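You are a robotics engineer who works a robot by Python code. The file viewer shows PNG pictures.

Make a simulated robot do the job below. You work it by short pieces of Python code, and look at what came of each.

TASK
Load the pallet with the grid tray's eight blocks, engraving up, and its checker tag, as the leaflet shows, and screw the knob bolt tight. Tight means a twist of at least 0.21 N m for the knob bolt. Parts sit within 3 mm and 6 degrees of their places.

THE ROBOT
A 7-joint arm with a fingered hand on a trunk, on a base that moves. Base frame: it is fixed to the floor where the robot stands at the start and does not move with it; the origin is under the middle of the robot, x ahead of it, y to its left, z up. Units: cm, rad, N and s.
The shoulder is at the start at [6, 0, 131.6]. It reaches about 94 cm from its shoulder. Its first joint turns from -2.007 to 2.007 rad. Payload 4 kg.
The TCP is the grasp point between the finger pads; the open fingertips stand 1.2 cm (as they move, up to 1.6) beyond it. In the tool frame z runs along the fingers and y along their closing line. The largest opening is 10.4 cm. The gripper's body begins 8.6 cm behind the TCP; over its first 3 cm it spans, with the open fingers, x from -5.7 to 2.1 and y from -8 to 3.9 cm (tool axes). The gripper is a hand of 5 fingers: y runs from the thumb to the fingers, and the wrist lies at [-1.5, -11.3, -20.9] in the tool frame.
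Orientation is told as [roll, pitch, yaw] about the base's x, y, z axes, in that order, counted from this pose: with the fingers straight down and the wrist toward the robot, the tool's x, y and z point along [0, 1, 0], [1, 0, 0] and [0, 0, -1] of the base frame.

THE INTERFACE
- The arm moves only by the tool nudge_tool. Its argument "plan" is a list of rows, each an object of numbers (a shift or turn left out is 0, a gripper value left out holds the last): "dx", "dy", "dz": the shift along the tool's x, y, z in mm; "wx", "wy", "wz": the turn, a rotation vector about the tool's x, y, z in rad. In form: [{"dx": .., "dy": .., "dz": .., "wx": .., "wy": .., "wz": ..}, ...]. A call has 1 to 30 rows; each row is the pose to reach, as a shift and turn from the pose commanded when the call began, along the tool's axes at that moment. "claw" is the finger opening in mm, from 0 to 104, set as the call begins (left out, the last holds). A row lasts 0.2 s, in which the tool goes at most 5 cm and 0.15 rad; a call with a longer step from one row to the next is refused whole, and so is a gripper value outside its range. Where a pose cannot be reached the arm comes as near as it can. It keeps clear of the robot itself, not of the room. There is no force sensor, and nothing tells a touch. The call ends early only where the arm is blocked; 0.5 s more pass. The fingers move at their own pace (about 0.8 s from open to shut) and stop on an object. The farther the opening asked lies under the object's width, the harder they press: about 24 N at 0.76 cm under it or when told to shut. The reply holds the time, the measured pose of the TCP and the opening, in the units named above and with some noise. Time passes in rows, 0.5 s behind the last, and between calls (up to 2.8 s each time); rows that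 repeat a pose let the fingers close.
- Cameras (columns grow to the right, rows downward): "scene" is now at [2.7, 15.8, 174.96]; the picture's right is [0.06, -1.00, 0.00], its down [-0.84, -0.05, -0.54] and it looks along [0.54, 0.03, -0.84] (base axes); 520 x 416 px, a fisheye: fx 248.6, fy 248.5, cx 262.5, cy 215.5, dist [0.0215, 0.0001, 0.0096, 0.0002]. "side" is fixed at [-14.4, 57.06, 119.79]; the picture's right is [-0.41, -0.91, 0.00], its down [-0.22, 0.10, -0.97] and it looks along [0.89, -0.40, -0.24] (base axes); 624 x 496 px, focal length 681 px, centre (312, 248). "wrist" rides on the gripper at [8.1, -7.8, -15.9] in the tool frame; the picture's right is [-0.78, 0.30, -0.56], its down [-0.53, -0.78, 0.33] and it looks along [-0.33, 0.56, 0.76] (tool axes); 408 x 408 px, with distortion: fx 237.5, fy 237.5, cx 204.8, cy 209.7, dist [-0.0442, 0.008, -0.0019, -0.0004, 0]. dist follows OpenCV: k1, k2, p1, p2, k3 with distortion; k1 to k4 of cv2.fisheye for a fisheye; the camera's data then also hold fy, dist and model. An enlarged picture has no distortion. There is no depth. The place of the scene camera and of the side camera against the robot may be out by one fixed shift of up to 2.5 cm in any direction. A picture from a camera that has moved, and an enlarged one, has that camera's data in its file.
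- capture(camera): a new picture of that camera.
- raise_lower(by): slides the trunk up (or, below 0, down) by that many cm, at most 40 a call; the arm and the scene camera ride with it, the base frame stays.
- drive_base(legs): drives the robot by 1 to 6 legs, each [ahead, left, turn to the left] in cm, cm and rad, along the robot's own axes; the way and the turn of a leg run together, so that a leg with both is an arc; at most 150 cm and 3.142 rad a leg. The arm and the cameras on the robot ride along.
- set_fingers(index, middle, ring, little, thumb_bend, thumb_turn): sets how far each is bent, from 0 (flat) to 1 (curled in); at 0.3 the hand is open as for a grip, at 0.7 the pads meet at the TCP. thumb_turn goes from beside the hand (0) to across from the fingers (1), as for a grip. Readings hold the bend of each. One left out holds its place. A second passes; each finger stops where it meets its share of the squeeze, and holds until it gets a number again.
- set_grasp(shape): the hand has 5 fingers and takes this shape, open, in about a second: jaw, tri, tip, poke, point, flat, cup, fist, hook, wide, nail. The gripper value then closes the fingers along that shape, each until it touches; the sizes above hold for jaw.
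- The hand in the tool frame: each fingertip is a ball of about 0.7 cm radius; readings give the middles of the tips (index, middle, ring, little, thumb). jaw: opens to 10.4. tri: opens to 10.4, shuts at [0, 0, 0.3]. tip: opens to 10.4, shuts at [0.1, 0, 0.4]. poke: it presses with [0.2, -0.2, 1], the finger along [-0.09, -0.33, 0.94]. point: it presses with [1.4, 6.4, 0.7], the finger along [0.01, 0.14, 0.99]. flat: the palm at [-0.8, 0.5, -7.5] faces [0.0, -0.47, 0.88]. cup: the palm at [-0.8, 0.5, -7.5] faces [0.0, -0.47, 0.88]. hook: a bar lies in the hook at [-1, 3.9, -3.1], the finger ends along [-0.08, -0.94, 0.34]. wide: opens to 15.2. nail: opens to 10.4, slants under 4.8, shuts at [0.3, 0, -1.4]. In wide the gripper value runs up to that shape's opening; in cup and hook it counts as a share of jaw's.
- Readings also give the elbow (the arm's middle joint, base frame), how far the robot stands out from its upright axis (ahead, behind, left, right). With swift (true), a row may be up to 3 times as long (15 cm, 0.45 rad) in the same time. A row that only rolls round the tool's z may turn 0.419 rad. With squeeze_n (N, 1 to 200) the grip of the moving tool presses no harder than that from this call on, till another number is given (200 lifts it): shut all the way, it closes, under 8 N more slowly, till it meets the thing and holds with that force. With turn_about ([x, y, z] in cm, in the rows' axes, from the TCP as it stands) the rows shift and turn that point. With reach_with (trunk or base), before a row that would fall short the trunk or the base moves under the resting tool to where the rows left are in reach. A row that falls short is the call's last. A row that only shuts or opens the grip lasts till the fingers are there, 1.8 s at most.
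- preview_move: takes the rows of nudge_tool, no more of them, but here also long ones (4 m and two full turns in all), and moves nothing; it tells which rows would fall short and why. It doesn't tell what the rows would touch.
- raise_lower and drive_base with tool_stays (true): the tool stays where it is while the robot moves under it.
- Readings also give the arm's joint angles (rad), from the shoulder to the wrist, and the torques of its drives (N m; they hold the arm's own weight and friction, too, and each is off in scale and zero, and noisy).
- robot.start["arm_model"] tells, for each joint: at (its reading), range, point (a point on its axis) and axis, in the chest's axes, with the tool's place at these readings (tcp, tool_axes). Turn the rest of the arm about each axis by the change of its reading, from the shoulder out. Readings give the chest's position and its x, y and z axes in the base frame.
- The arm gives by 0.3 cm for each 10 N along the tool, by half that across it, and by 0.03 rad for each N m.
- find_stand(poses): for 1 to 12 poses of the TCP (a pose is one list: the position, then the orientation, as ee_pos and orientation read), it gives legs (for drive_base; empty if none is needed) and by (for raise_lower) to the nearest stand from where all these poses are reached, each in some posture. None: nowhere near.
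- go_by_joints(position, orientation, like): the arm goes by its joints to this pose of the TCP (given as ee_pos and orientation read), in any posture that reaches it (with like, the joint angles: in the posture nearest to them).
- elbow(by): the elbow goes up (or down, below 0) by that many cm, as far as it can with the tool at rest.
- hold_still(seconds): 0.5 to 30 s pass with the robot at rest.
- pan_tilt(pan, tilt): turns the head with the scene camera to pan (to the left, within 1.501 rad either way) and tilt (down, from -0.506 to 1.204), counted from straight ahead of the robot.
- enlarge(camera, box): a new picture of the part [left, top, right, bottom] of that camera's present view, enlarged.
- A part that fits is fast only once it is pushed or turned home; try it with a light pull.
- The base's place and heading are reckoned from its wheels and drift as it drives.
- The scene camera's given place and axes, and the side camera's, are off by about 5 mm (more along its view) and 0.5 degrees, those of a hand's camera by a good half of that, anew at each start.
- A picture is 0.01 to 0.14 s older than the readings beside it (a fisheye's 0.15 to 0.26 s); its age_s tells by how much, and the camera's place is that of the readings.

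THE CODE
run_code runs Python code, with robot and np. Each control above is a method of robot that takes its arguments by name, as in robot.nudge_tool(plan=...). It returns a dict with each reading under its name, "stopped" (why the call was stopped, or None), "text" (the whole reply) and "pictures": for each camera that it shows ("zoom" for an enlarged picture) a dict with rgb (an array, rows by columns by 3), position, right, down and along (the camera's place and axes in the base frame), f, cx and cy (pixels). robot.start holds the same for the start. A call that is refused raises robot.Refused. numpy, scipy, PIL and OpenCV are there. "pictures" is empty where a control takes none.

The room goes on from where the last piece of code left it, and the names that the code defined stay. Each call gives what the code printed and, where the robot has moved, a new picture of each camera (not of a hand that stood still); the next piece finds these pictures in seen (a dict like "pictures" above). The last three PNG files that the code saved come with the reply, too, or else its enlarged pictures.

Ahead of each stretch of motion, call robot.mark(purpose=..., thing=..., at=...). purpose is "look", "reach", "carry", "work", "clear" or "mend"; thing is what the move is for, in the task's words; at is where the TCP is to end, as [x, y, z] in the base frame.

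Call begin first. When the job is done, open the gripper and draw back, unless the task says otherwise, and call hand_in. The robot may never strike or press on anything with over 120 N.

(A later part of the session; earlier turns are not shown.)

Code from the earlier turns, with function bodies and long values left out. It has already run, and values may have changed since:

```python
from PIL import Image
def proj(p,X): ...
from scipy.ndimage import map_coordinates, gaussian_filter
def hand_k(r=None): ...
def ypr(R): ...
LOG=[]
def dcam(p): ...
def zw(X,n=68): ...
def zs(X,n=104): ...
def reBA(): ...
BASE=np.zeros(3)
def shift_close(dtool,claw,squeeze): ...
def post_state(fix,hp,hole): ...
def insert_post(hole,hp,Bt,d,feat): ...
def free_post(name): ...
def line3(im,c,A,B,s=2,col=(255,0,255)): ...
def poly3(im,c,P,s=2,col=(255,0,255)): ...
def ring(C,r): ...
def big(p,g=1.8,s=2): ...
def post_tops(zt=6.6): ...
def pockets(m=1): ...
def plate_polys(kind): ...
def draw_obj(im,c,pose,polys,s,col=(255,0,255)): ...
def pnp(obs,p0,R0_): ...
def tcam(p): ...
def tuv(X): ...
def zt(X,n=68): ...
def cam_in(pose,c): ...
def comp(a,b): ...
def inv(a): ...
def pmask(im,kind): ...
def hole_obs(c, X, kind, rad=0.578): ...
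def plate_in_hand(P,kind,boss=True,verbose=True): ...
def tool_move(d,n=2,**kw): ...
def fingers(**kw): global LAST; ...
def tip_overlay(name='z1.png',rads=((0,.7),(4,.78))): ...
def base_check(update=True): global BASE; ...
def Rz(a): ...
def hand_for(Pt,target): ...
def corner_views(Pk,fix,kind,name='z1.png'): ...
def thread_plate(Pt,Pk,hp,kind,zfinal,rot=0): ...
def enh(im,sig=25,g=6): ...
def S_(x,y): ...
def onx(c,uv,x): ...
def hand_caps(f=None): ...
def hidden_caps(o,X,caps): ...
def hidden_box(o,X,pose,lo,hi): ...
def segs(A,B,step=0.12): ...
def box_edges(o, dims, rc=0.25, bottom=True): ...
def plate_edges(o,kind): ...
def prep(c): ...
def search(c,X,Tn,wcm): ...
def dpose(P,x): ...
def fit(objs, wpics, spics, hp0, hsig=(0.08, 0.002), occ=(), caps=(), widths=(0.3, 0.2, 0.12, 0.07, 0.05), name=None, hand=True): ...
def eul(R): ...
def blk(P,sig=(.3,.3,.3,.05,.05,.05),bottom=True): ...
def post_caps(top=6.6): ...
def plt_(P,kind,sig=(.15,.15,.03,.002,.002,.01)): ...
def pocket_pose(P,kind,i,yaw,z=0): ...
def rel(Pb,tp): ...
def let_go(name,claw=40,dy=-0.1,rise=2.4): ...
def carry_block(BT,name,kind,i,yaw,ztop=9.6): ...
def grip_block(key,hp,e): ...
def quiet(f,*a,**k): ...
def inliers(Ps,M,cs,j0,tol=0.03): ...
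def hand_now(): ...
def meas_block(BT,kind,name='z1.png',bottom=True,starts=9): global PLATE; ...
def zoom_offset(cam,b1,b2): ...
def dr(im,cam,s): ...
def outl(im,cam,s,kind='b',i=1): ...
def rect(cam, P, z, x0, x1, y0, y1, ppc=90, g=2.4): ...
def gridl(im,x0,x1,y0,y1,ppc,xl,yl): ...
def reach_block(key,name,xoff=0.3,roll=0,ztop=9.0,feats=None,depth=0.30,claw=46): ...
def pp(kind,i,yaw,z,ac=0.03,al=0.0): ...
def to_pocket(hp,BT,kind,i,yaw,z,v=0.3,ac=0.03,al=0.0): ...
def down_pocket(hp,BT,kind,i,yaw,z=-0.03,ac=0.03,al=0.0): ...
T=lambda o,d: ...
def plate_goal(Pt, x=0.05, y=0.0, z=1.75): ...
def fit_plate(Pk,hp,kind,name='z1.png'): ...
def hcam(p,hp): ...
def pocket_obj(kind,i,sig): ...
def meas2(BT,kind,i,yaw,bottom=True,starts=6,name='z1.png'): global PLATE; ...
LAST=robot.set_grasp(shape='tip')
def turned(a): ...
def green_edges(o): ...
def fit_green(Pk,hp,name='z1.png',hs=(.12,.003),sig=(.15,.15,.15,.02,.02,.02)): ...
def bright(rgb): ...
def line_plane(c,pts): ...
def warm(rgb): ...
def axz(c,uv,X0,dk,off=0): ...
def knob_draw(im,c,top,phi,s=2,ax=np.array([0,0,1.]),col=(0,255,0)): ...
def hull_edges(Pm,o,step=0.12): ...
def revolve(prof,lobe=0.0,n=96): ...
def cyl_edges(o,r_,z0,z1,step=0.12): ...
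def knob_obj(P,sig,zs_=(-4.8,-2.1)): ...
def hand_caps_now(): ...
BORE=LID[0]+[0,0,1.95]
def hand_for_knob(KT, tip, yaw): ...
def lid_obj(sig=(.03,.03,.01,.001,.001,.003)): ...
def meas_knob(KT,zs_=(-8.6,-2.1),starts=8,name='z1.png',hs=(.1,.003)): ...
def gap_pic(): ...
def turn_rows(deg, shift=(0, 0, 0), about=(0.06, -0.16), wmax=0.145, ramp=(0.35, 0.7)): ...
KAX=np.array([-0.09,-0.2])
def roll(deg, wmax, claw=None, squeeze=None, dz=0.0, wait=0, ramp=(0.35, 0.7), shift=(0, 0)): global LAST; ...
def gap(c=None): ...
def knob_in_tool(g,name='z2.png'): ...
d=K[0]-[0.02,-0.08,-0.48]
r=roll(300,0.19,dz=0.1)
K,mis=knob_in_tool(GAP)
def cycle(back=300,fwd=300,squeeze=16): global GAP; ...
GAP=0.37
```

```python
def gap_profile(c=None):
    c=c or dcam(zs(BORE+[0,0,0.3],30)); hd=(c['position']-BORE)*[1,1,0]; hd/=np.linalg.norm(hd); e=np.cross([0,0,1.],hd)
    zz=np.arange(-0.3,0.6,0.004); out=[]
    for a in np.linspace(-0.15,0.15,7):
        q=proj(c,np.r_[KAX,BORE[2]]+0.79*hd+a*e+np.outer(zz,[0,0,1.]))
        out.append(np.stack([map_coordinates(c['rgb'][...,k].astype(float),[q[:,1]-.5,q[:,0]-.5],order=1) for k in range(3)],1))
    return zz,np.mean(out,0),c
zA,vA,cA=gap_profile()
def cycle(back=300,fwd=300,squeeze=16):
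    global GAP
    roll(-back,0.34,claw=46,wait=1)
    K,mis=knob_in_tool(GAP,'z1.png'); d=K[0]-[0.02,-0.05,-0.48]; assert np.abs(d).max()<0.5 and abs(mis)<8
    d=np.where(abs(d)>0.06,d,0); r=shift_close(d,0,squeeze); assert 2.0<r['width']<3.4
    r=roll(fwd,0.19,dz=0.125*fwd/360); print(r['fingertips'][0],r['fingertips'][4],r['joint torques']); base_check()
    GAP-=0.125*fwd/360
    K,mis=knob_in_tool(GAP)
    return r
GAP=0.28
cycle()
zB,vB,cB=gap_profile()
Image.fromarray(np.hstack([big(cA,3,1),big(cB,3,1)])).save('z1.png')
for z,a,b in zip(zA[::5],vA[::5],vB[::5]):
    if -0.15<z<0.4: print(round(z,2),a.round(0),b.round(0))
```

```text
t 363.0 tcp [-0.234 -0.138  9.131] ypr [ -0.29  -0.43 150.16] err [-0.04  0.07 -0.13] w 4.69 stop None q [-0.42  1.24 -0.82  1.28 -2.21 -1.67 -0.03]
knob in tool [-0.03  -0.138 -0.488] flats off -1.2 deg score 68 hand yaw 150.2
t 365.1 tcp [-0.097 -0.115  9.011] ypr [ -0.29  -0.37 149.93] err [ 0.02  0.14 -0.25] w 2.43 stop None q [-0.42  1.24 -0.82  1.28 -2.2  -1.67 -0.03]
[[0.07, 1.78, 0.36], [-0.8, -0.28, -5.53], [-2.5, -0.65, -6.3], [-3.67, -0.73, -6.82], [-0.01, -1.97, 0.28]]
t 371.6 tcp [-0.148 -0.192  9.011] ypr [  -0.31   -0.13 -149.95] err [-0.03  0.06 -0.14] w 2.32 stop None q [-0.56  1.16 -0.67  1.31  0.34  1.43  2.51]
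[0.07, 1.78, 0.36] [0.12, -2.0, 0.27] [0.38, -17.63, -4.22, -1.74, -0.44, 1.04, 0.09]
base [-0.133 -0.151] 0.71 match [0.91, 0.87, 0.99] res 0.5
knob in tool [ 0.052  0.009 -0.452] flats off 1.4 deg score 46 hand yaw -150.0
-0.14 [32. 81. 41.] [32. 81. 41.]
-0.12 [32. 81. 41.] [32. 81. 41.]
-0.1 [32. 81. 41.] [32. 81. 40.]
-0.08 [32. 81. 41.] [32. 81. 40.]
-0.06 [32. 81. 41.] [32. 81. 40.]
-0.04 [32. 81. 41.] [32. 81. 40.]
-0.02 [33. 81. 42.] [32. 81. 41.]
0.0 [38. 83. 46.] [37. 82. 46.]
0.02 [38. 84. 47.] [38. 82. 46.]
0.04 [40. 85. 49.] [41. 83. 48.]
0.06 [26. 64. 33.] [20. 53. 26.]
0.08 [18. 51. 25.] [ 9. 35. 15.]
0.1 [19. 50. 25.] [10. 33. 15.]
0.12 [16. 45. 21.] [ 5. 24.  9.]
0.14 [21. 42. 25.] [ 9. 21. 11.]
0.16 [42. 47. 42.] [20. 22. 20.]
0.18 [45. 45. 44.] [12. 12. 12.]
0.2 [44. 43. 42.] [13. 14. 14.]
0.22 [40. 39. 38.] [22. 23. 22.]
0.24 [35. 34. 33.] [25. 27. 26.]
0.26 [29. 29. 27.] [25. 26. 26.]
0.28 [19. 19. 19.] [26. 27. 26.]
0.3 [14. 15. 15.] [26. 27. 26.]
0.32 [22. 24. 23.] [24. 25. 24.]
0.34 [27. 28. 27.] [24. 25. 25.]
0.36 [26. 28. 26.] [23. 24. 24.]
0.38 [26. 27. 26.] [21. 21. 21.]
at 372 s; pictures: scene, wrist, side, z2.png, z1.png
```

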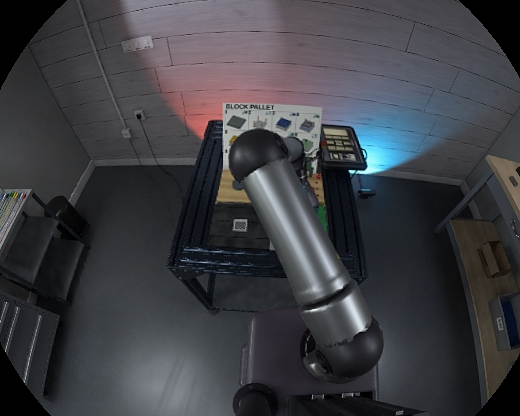

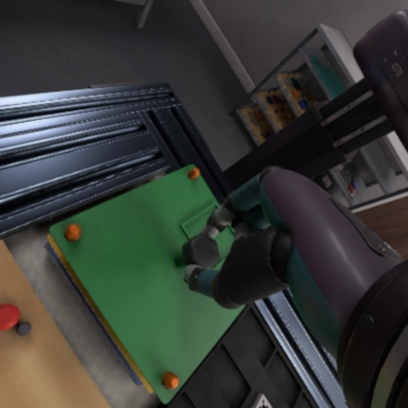

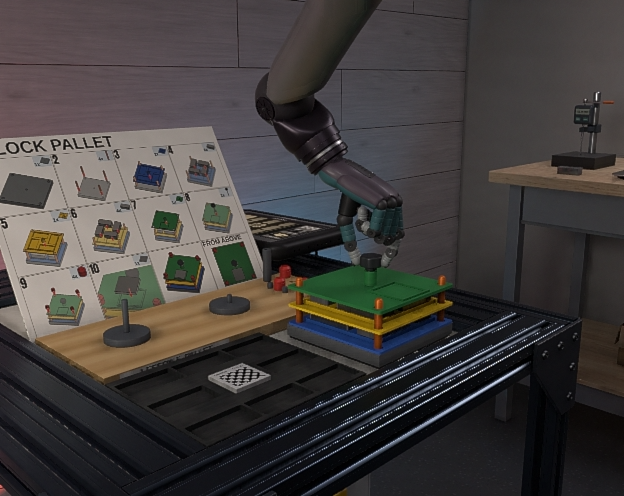

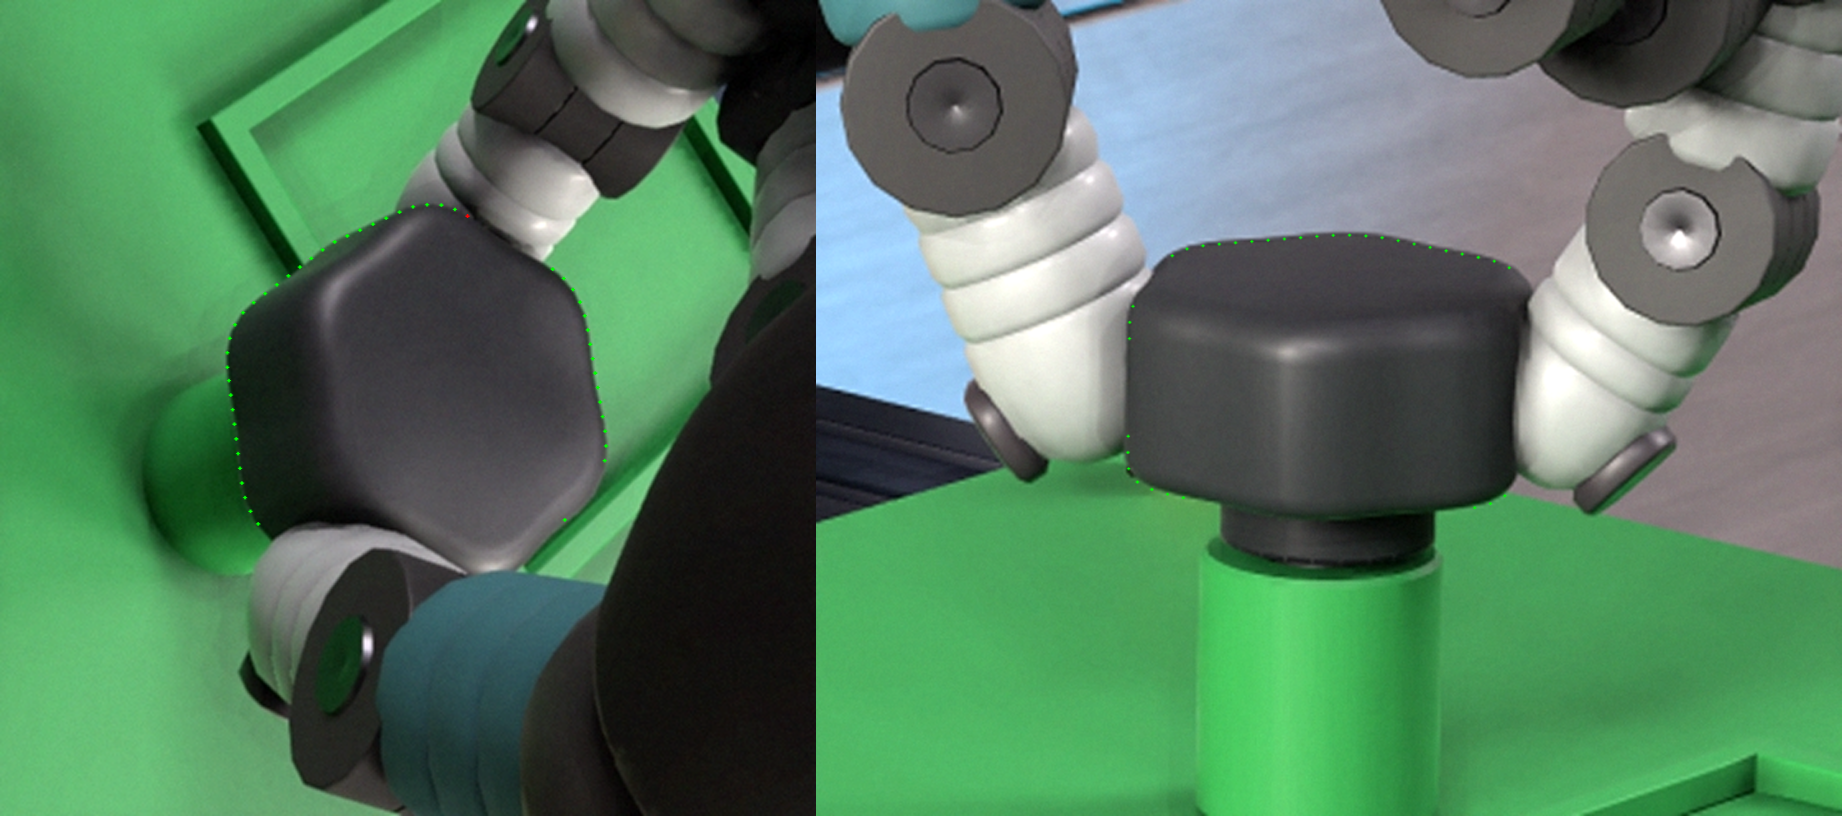

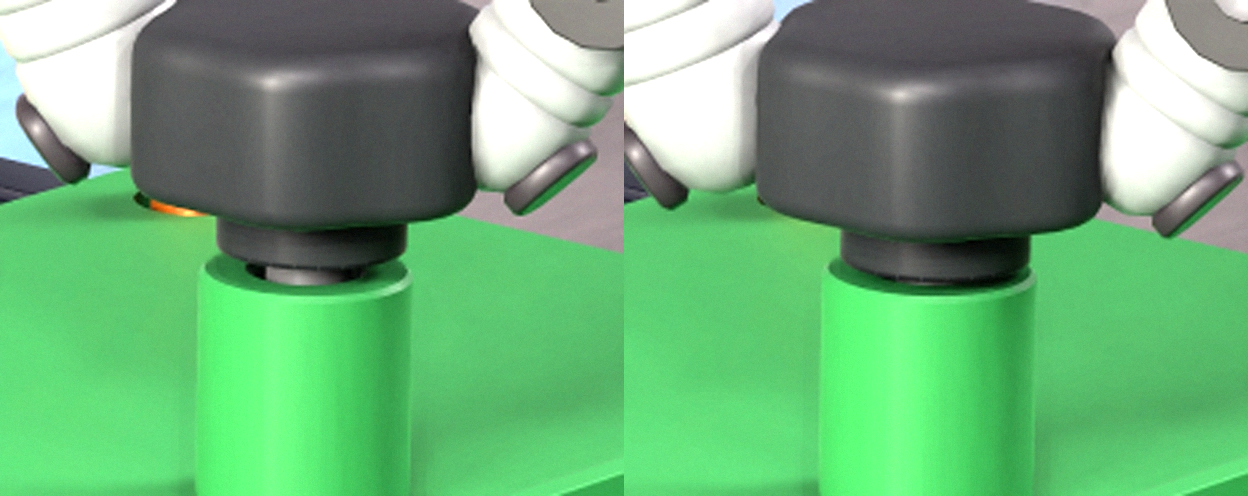

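```python
cycle(240,240)
zC,vC,cC=gap_profile()
Image.fromarray(np.hstack([big(cB,3,1),big(cC,3,1)])).save('z1.png')
for z,a,b in zip(zA[::3],vB[::3],vC[::3]):
    if -0.0<z<0.25: print(round(z,3),a.round(0),b.round(0))
print([robot.capture(camera='side').get('joint torques') for _ in range(3)])
```

```text
t 376.1 tcp [-0.065 -0.256  9.041] ypr [ 0.14 -0.82 90.17] err [ 0.05  0.   -0.11] w 4.71 stop None q [-0.38  1.12 -0.83  1.63 -1.71 -1.44  0.52]
knob in tool [-0.066  0.054 -0.471] flats off 1.3 deg score 74 hand yaw 90.2
t 378.0 tcp [-0.039 -0.244  9.081] ypr [ 0.14 -0.48 89.83] err [-0.01 -0.09 -0.07] w 2.41 stop None q [-0.38  1.12 -0.83  1.63 -1.7  -1.43  0.52]
[[0.08, 1.82, 0.44], [-0.76, -0.36, -5.41], [-2.45, -0.69, -6.1], [-3.6, -0.7, -6.65], [0.04, -1.96, 0.28]]
t 383.4 tcp [ 0.016 -0.04   9.071] ypr [  -0.66   -0.07 -150.07] err [ 0.05  0.11 -0.  ] w 2.34 stop None q [-0.56  1.16 -0.66  1.31  0.34  1.43  2.51]
[-0.08, 1.88, 0.42] [0.2, -1.87, 0.3] [-0.53, -19.19, -4.07, -3.18, -0.07, 0.58, 0.05]
base [-0.135 -0.149] 0.71 match [0.91, 0.87, 0.99] res 0.53
knob in tool [ 0.095  0.126 -0.422] flats off 2.0 deg score 45 hand yaw -150.1
0.0 [37. 82. 46.] [38. 83. 46.]
0.012 [38. 82. 46.] [38. 83. 46.]
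0.024 [39. 83. 47.] [39. 83. 47.]
0.036 [41. 84. 49.] [41. 85. 49.]
0.048 [35. 74. 42.] [34. 73. 41.]
0.06 [20. 53. 26.] [17. 48. 23.]
0.072 [ 9. 37. 15.] [ 4. 26.  9.]
0.084 [11. 36. 17.] [ 6. 20.  9.]
0.096 [11. 35. 16.] [ 8. 16. 10.]
0.108 [ 8. 29. 12.] [ 8. 12.  9.]
0.12 [ 5. 24.  9.] [13. 14. 14.]
0.132 [ 5. 21.  8.] [19. 19. 19.]
0.144 [12. 22. 13.] [23. 24. 23.]
0.156 [19. 23. 19.] [24. 24. 24.]
0.168 [18. 19. 17.] [23. 24. 24.]
0.18 [12. 12. 12.] [23. 24. 23.]
0.192 [11. 12. 12.] [24. 24. 24.]
0.204 [15. 16. 16.] [23. 24. 24.]
0.216 [21. 22. 21.] [24. 25. 24.]
0.228 [25. 26. 25.] [24. 25. 24.]
0.24 [25. 27. 26.] [23. 25. 24.]
[None, None, None]
at 383 s; pictures: scene, wrist, side, z2.png, z1.png
```

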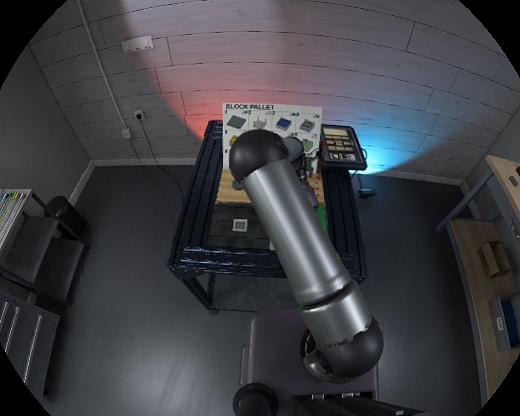

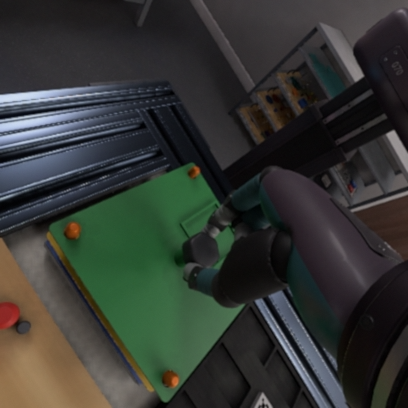

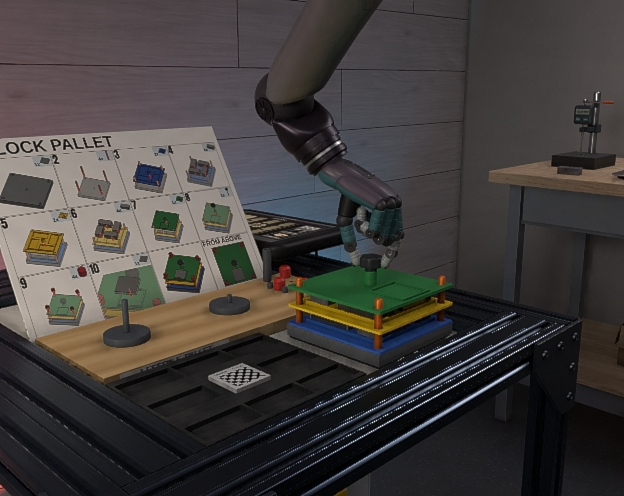

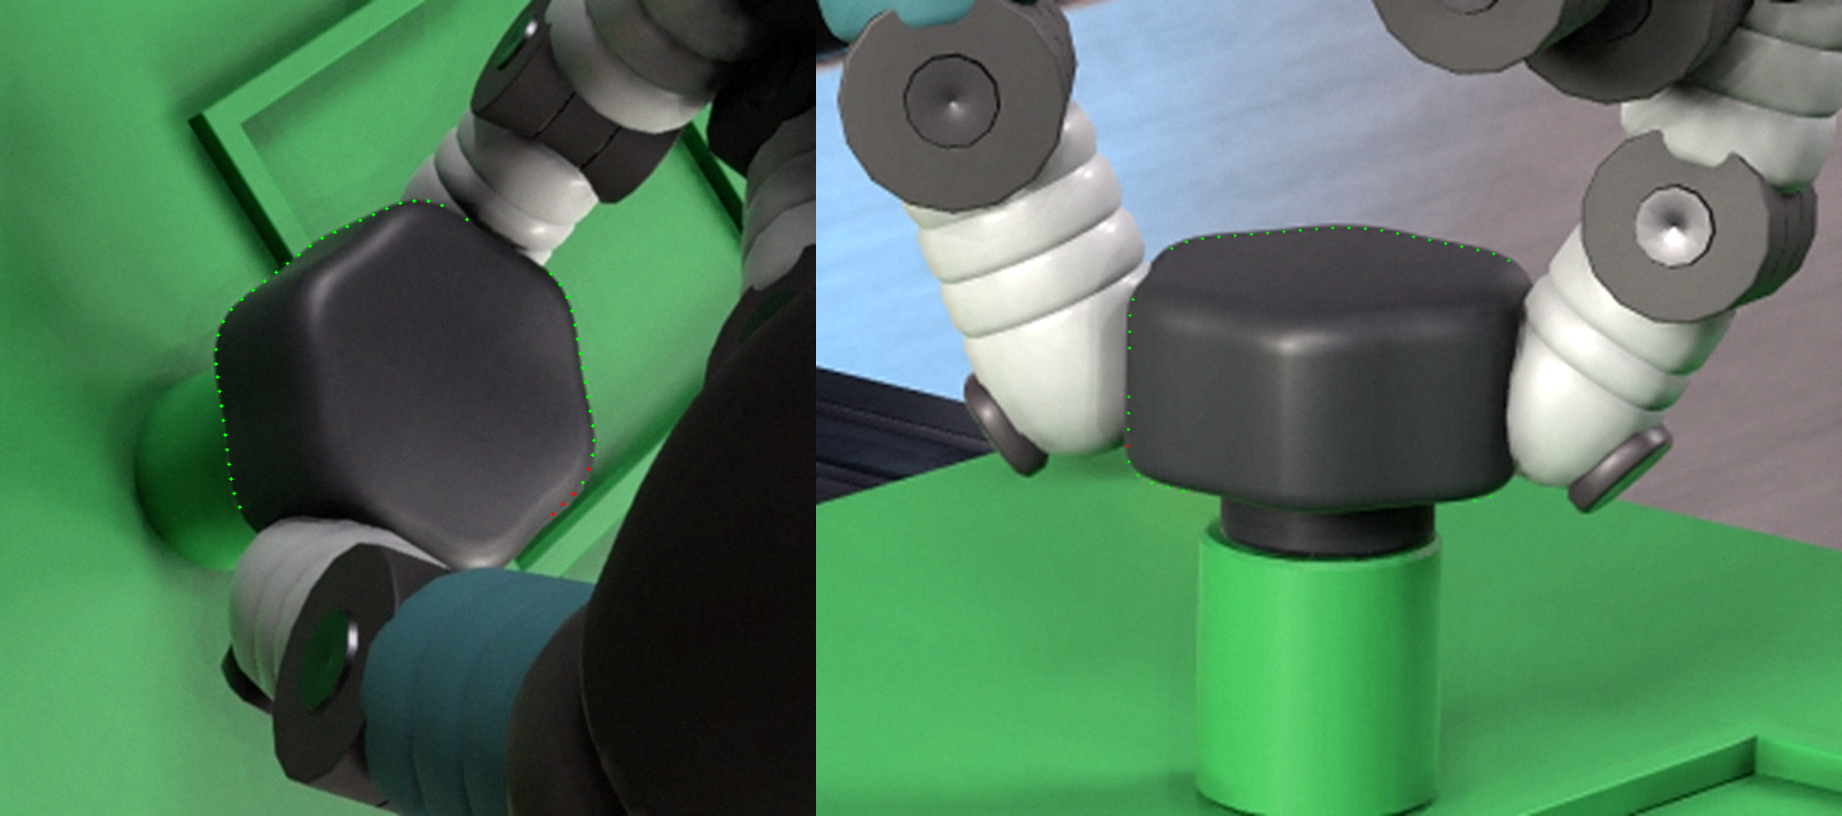

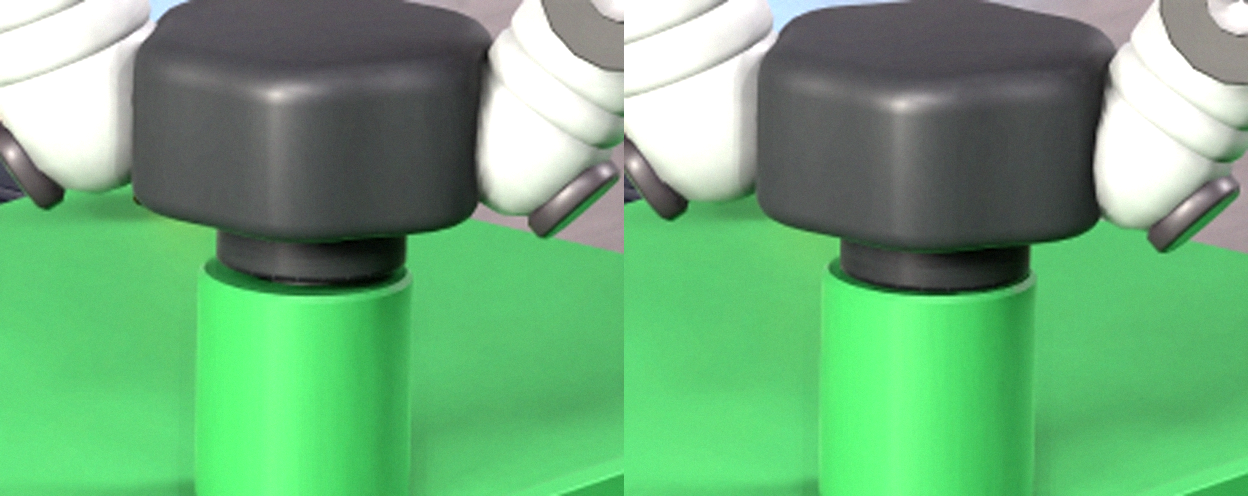

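```python
roll(-180,0.34,claw=46,wait=1)
K,mis=knob_in_tool(GAP,'z1.png'); d=K[0]-[0.02,-0.03,-0.45]; assert np.abs(d).max()<0.5 and abs(mis)<8
d=np.where(abs(d)>0.05,d,0); r=shift_close(d,0,30)
TIGHT=[]
def tstep(deg,dz=0.0):
    r=roll(deg,0.1,dz=dz,ramp=(0.6,)) if deg else LAST
    f=r['fingertips']; base_check(); K,mis=knob_in_tool(GAP)
    TIGHT.append((deg,mis,np.degrees(BASE[2]),f[0],f[4],r['joint torques'],r['width'])); print('>>',TIGHT[-1]); return mis
m0=tstep(0); b0=BASE[2]
for k,deg in enumerate((30,20,20,20,20)):
    m=tstep(deg,dz=0.12 if k==0 else 0.005)
    if abs(m-m0)>3.5 or abs(BASE[2]-b0)>np.radians(0.4): break
```

```text
t 388.1 tcp [ 0.053 -0.171  8.941] ypr [ 0.6   0.24 29.9 ] err [ 0.08 -0.02 -0.13] w 4.64 stop None q [-0.55  0.99 -0.82  2.02 -1.12 -0.94  0.98]
knob in tool [ 0.005 -0.127 -0.49 ] flats off 1.6 deg score 74 hand yaw 29.9
t 390.1 tcp [-0.08  -0.068  9.041] ypr [ 0.6   0.24 29.9 ] err [ 0.03  0.13 -0.03] w 2.15 stop None q [-0.56  0.99 -0.82  2.02 -1.12 -0.94  0.98]
[[0.0, 1.78, 0.44], [-0.79, -0.36, -5.58], [-2.49, -0.66, -6.43], [-3.61, -0.69, -6.86], [0.02, -1.99, 0.35]]
base [-0.134 -0.15 ] 0.71 match [0.91, 0.87, 0.99] res 0.51
knob in tool [-0.099  0.006 -0.455] flats off 2.2 deg score 44 hand yaw 29.9
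>> (0, np.float64(2.238734420701263), np.float64(0.7099224057021267), [0.0, 1.78, 0.44], [0.02, -1.99, 0.35], [-0.22, -15.79, -5.86, -1.79, 0.61, -0.39, 0.02], 2.15)
t 392.0 tcp [-0.064 -0.085  9.021] ypr [0.65 0.14 0.16] err [0.05 0.12 0.07] w 2.08 stop None q [-0.7   0.94 -0.79  2.11 -0.78 -0.59  1.21]
base [-0.133 -0.15 ] 0.71 match [0.91, 0.87, 0.99] res 0.51
knob in tool [-0.09   0.037 -0.48 ] flats off 7.8 deg score 47 hand yaw 0.2
>> (30, np.float64(7.756487237417964), np.float64(0.7142870006406804), [0.08, 1.79, 0.43], [-0.09, -1.94, 0.26], [-0.2, -13.92, -4.34, 0.37, -0.06, 0.1, 0.05], 2.08)
at 392 s; pictures: scene, wrist, side, z1.png, z2.png
```

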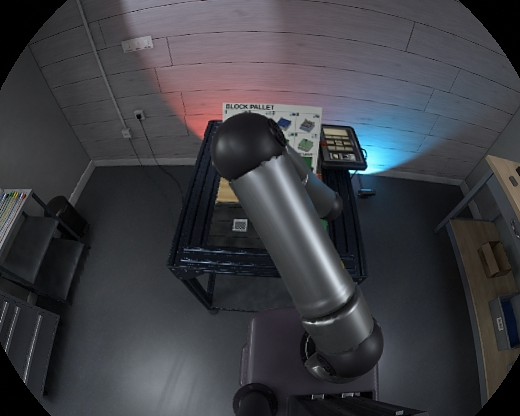

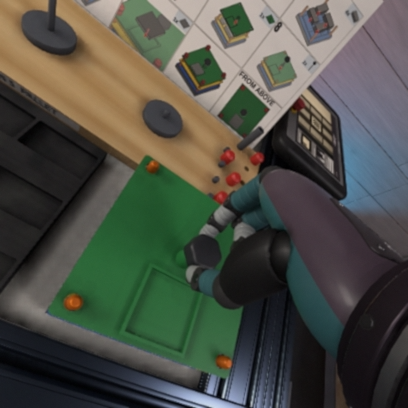

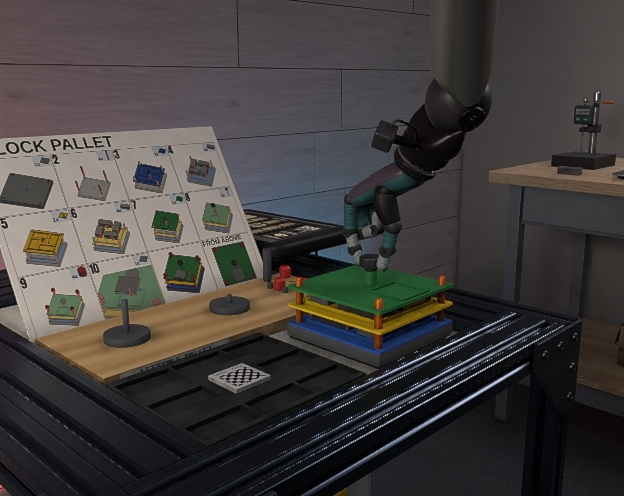

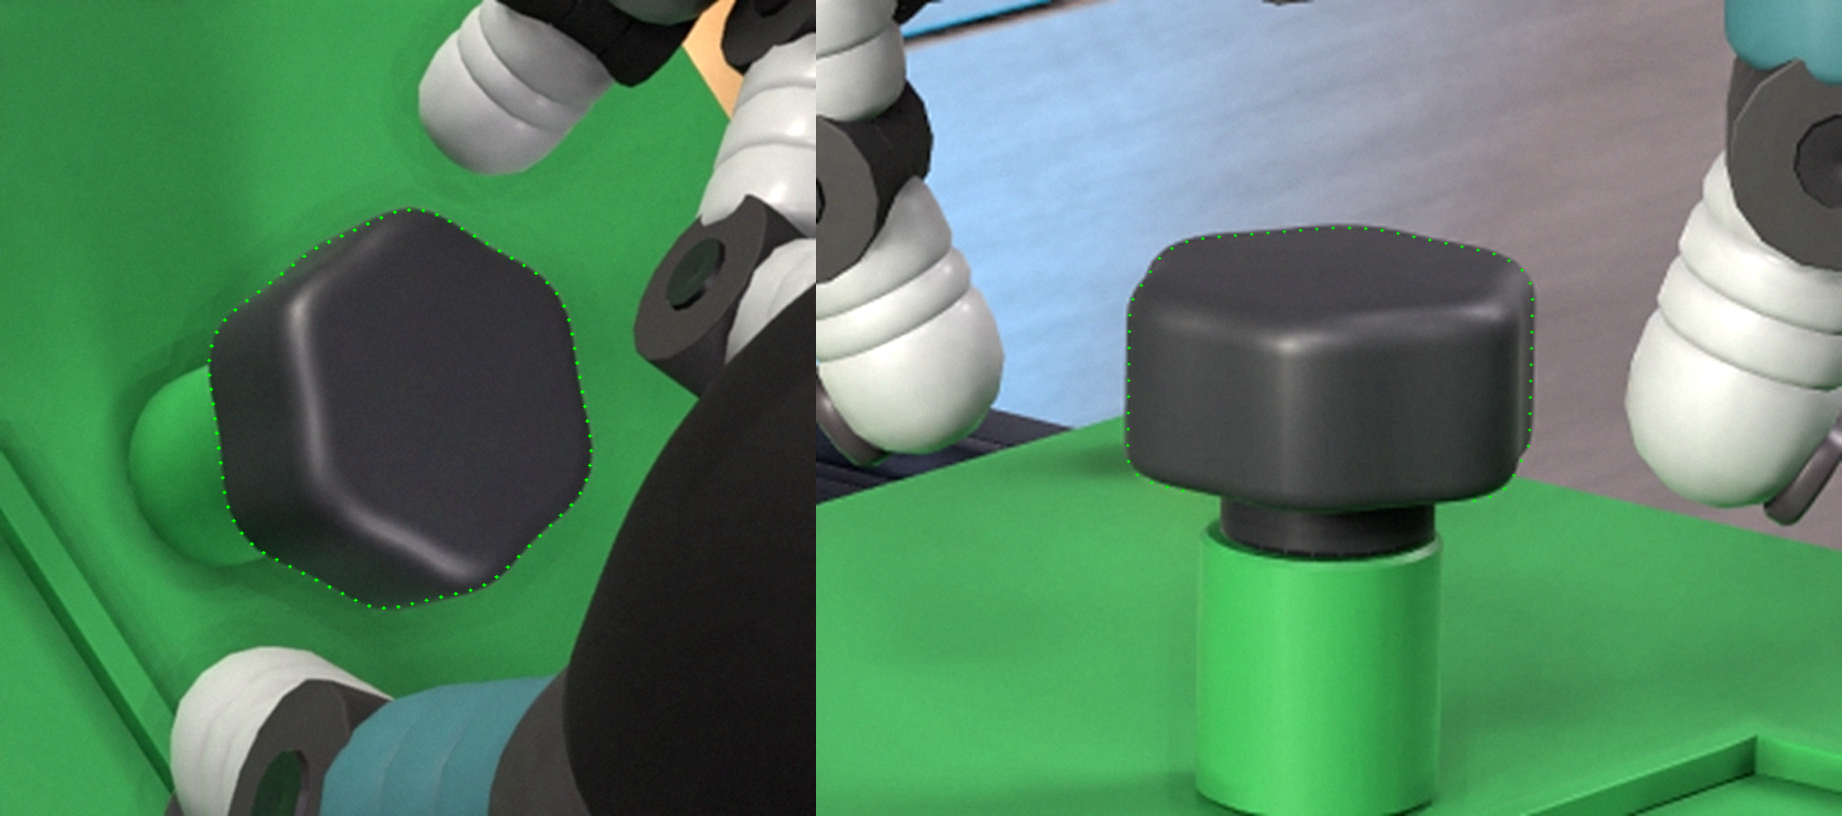

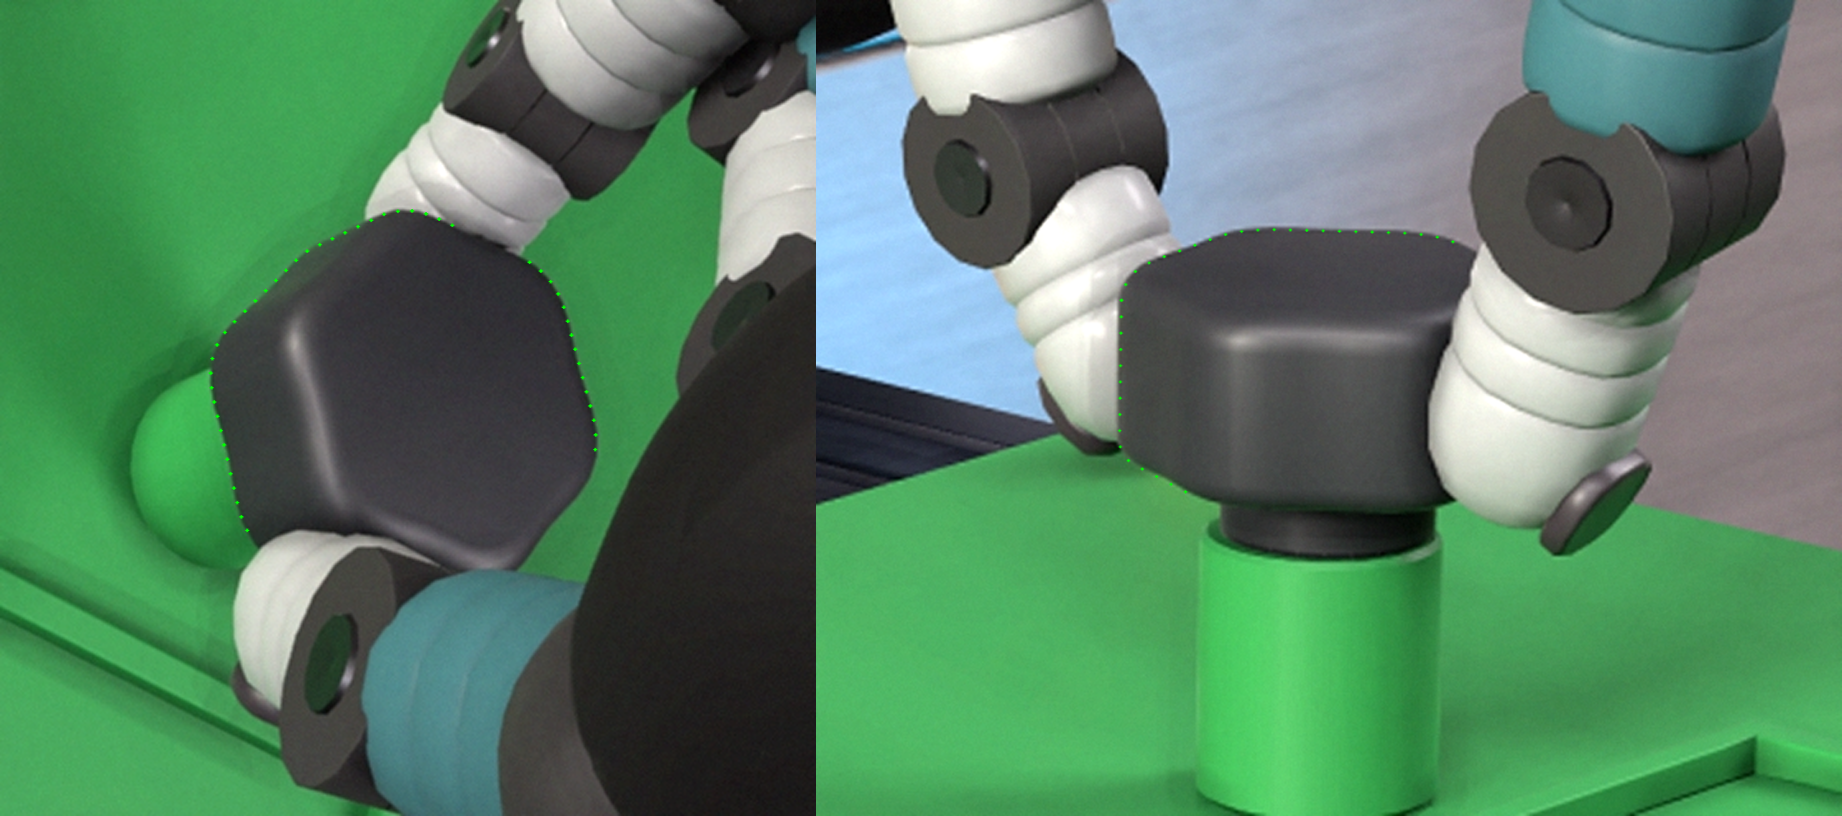

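```python
import inspect
r=robot.capture(camera='wrist')
print({k:v for k,v in r.items() if k not in ('pictures',)})
print(robot.start['arm_model'])
print([ (l[2]['time'], l[2]['joint torques'][4:]) for l in LOG[-22:]])
```

```text
{'stopped': None, 'text': 'taken', 'taken': ''}
{'at': [0.27629, 0.30945, -0.40317, 2.15339, -1.82719, -0.49882, 1.37288], 'range': [[-1.95477, 1.95477], [-0.31416, 2.70526], [-2.56563, 2.56563], [0.03491, 2.6529], [-2.86234, 2.86234], [-2.00713, 2.00713], [-3.00197, 3.00197]], 'point': [[5.88, -0.02, -9.98], [5.87, -0.02, 0.02], [8.94, -0.89, 10.02], [16.1, -2.93, 33.36], [21.18, -8.18, 24.88], [31.99, -19.34, 6.85], [36.2, -19.34, 1.26]], 'axis': [[0.001, 0.0001, -1.0], [0.2727, 0.9621, 0.0004], [0.292, -0.0832, 0.9528], [0.6105, 0.783, -0.1188], [0.454, -0.4689, -0.7576], [-0.7825, 0.1968, -0.5907], [0.6025, 0.0001, -0.7981]], 'slides': [False, False, False, False, False, False, False], 'tcp': [43.35, -17.84, -14.06], 'tool_axes': [[0.0, 1.0, 0.0001], [1.0, 0.0, 0.0009], [0.0009, 0.0001, -1.0]]}
[(317.6, [0.56, -0.55, 0.02]), (320.0, [0.46, -0.76, 0.03]), (322.1, [0.41, -0.53, 0.02]), (323.1, [0.5, -0.69, 0.05]), (323.8, [0.35, -0.17, -0.04]), (329.1, [0.18, -0.25, 0.09]), (331.1, [0.27, -0.09, 0.01]), (336.2, [-0.18, -0.87, 0.02]), (337.2, [-0.11, -0.81, 0.09]), (343.9, [-0.39, 0.82, 0.09]), (349.1, [-0.08, -0.68, 0.14]), (351.4, [0.11, -0.9, 0.04]), (357.9, [0.19, 1.65, -0.07]), (363.0, [-0.2, -0.84, 0.04]), (365.1, [-0.27, -0.87, 0.07]), (371.6, [-0.44, 1.04, 0.09]), (376.1, [0.3, -0.56, 0.11]), (378.0, [0.55, -0.96, 0.1]), (383.4, [-0.07, 0.58, 0.05]), (388.1, [0.45, -0.44, 0.13]), (390.1, [0.61, -0.39, 0.02]), (392.0, [-0.06, 0.1, 0.05])]
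at 392 s; pictures: none, as the robot has not moved
```

```python
tstep(20)
```

```text
t 393.4 tcp [-0.069 -0.126  9.021] ypr [  0.47   0.43 -20.12] err [0.04 0.07 0.07] w 2.08 stop None q [-0.79  0.92 -0.76  2.09 -0.6  -0.28  1.4 ]
base [-0.134 -0.15 ] 0.71 match [0.92, 0.87, 0.99] res 0.5
knob in tool [-0.055  0.062 -0.468] flats off 6.7 deg score 45 hand yaw -20.1
>> (20, np.float64(6.696479013416443), np.float64(0.7074516782430346), [0.08, 1.79, 0.43], [0.05, -1.86, 0.3], [-1.63, -14.03, -3.28, -0.49, -0.06, -0.1, 0.12], 2.08)
at 393 s; pictures: scene, wrist, side, z2.png
```

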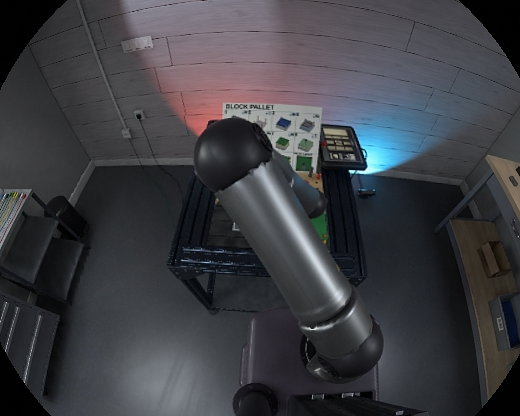

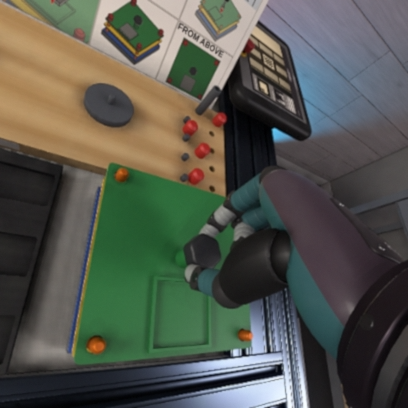

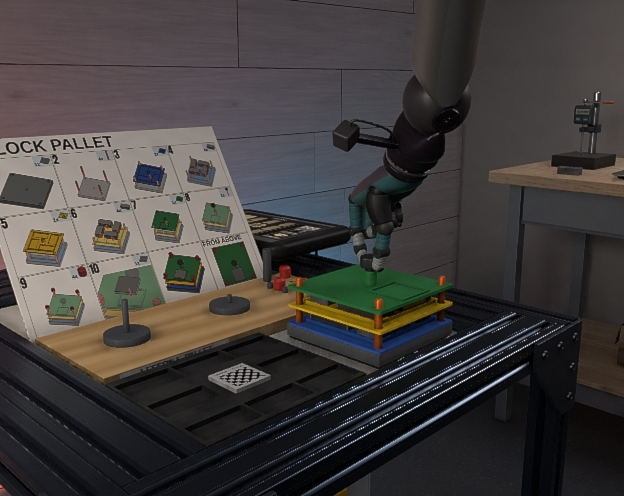

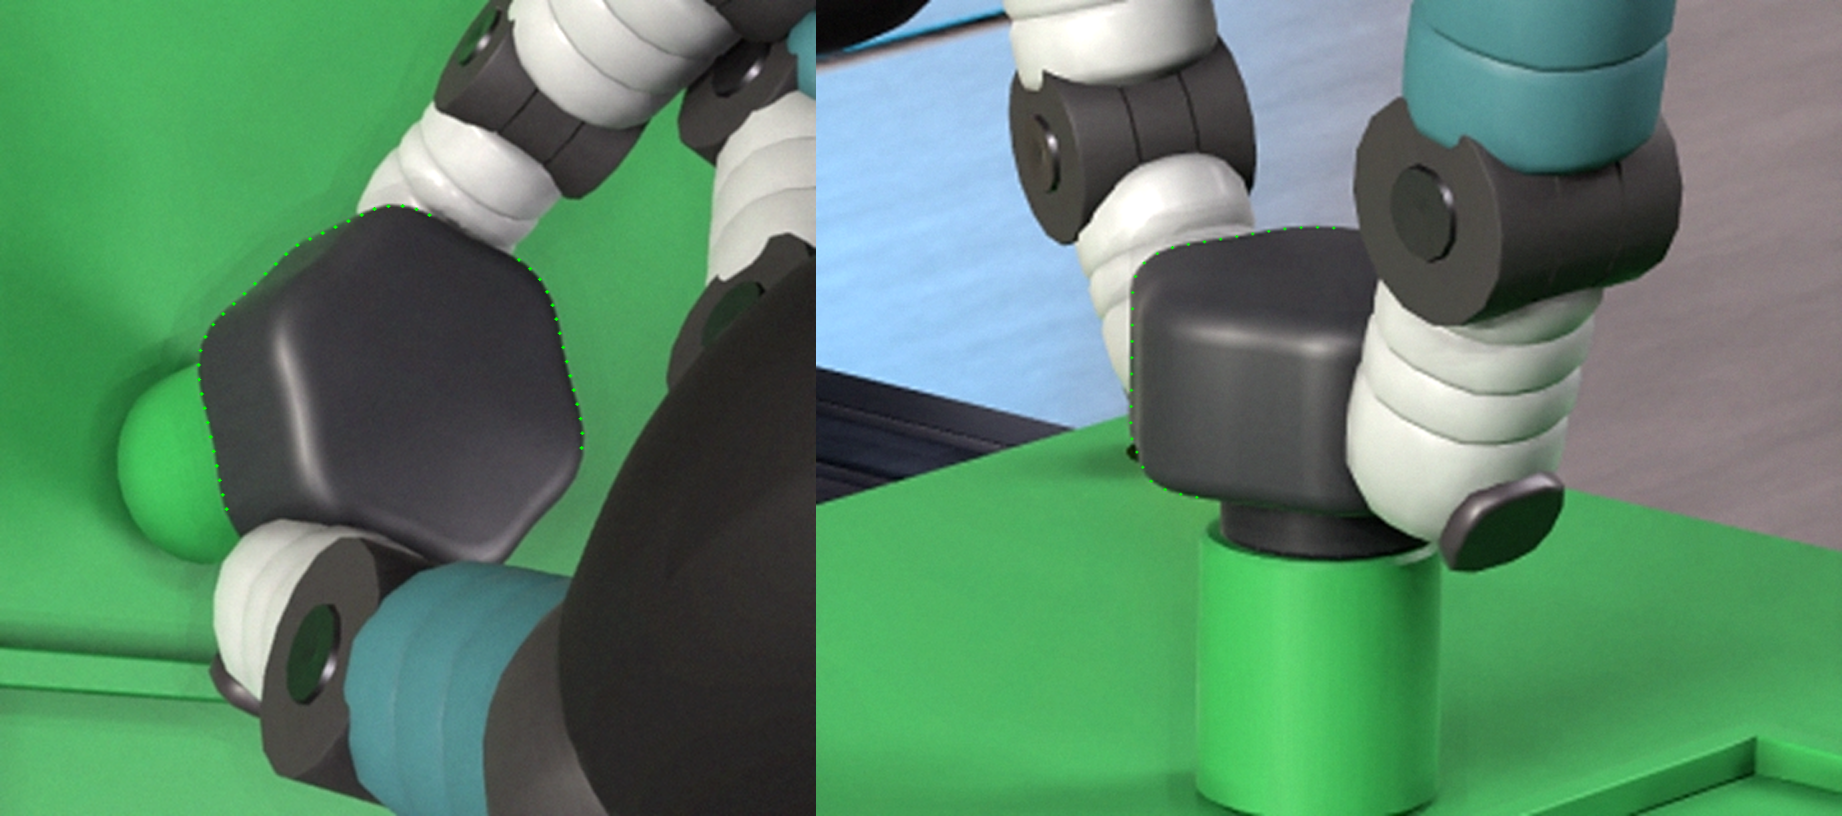

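```python
tstep(30)
```

```text
t 395.3 tcp [-0.088 -0.119  8.841] ypr [ -0.12   0.49 -49.97] err [ 0.03  0.08 -0.11] w 2.08 stop None q [-0.84  0.93 -0.7   1.97 -0.34  0.19  1.62]
base [-0.134 -0.151] 0.71 match [0.91, 0.86, 0.99] res 0.51
knob in tool [-0.003  0.009 -0.531] flats off 5.2 deg score 45 hand yaw -50.0
>> (30, np.float64(5.241050407677491), np.float64(0.7127241521065418), [0.08, 1.79, 0.43], [0.05, -1.86, 0.3], [0.1, -13.92, -3.78, -1.28, -0.05, 0.2, 0.11], 2.08)
at 395 s; pictures: scene, wrist, side, z2.png
```

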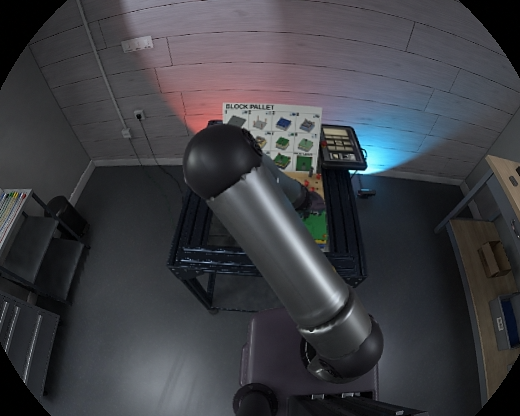

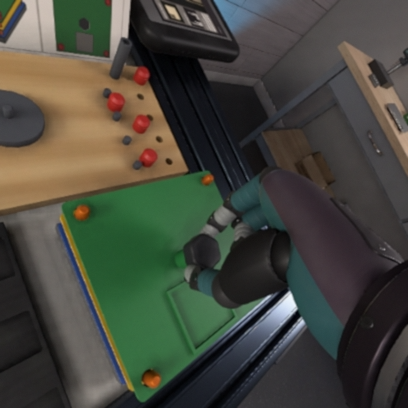

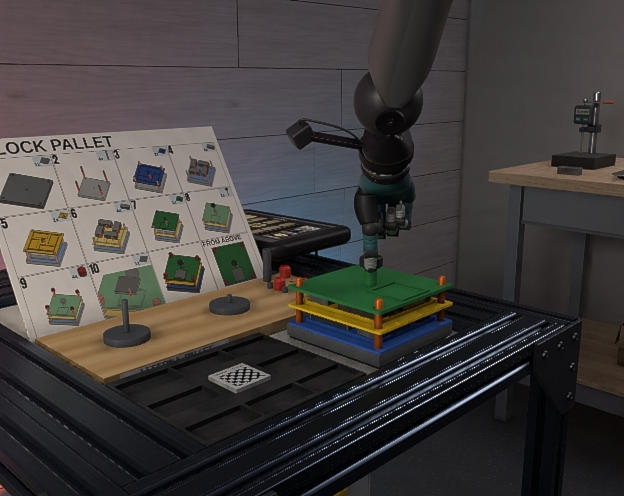

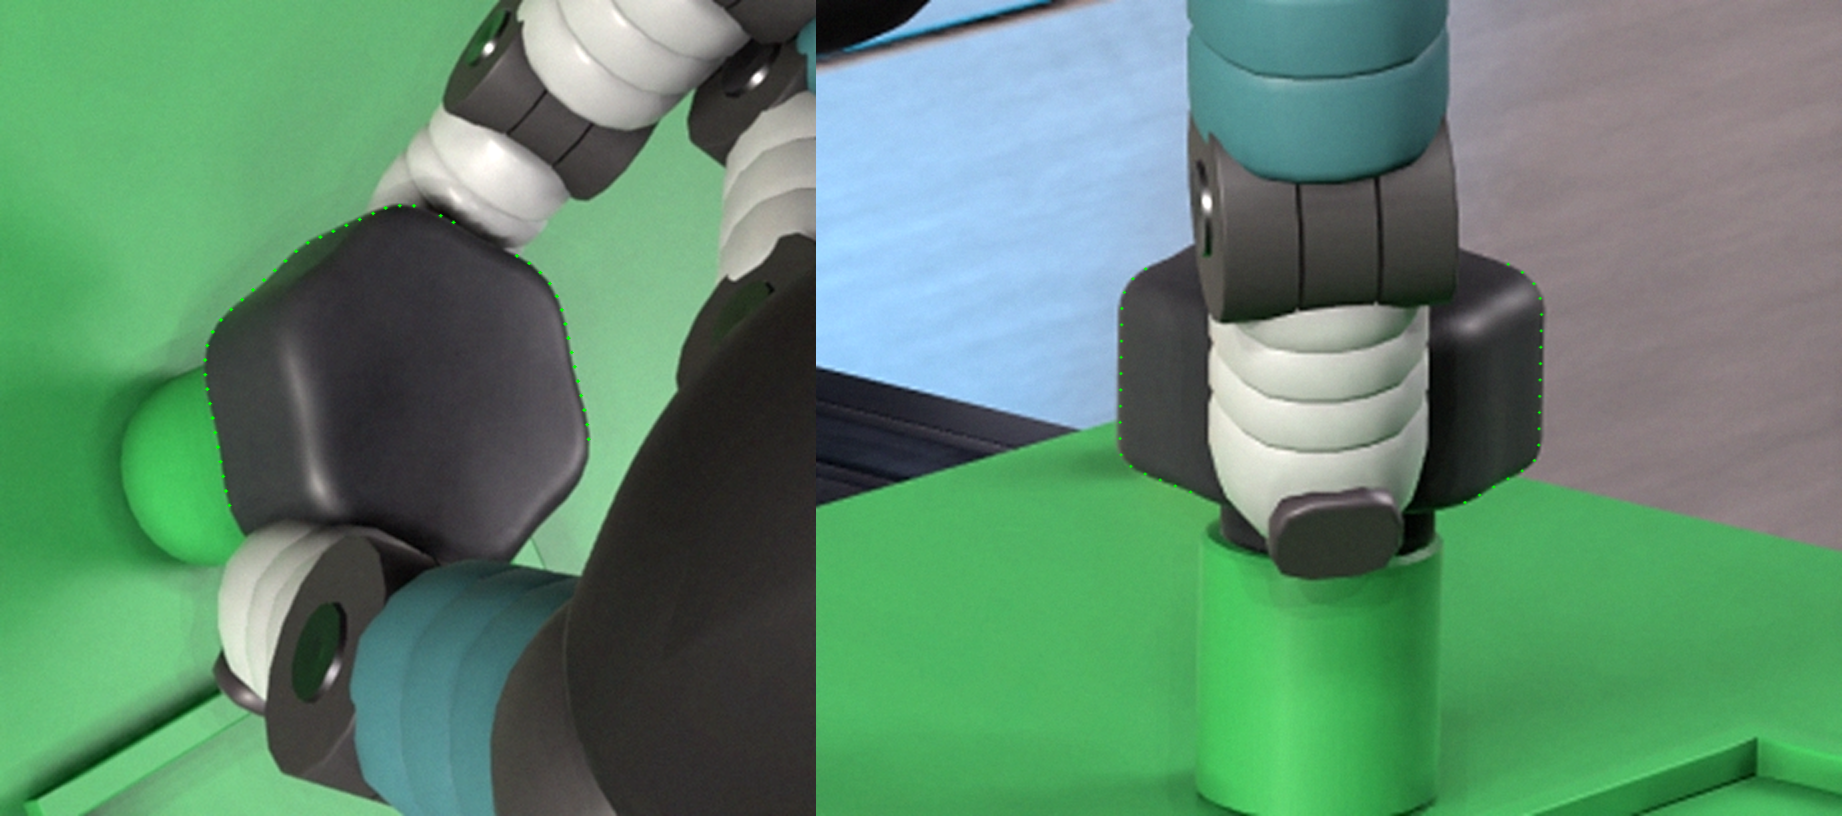

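```python
for k in range(4):
    mis=tstep(22)
    if mis>9 or abs(np.degrees(BASE[2])-0.71)>0.15: break
```

```text
t 396.6 tcp [-0.172 -0.087  8.821] ypr [  0.1    0.48 -71.63] err [-0.06  0.11 -0.13] w 2.11 stop None q [-0.82  0.96 -0.66  1.83 -0.22  0.52  1.83]
base [-0.134 -0.151] 0.71 match [0.91, 0.86, 0.99] res 0.51
knob in tool [ 0.069  0.041 -0.533] flats off 4.3 deg score 47 hand yaw -71.6
>> (22, np.float64(4.279971586399981), np.float64(0.7120090546530901), [0.08, 1.79, 0.43], [0.27, -1.87, 0.37], [-0.75, -15.14, -3.57, -2.26, 0.04, 0.17, 0.12], 2.11)
t 398.1 tcp [-0.128 -0.082  8.821] ypr [ -0.08   0.25 -93.74] err [-0.01  0.12 -0.13] w 2.08 stop None q [-0.78  1.02 -0.66  1.67 -0.05  0.82  1.99]
base [-0.135 -0.149] 0.71 match [0.92, 0.87, 0.99] res 0.53
knob in tool [ 0.049  0.024 -0.55 ] flats off 6.4 deg score 48 hand yaw -93.7
>> (22, np.float64(6.369582773182174), np.float64(0.7109910121729097), [0.08, 1.79, 0.43], [0.11, -1.9, 0.32], [-0.87, -16.09, -3.93, -1.68, 0.02, 0.76, 0.06], 2.08)
t 399.5 tcp [-0.083 -0.163  8.861] ypr [  -0.37    0.01 -115.57] err [ 0.03  0.04 -0.09] w 2.08 stop None q [-0.7   1.08 -0.66  1.51  0.1   1.1   2.17]
base [-0.134 -0.149] 0.71 match [0.92, 0.87, 0.99] res 0.52
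knob in tool [-0.004  0.033 -0.545] flats off 10.7 deg score 41 hand yaw -115.6
>> (22, np.float64(10.725058527591834), np.float64(0.7110089459583493), [0.08, 1.79, 0.43], [-0.13, -1.87, 0.37], [-1.73, -17.25, -3.87, -1.92, 0.27, 1.07, 0.04], 2.08)
at 400 s; pictures: scene, wrist, side, z2.png
```

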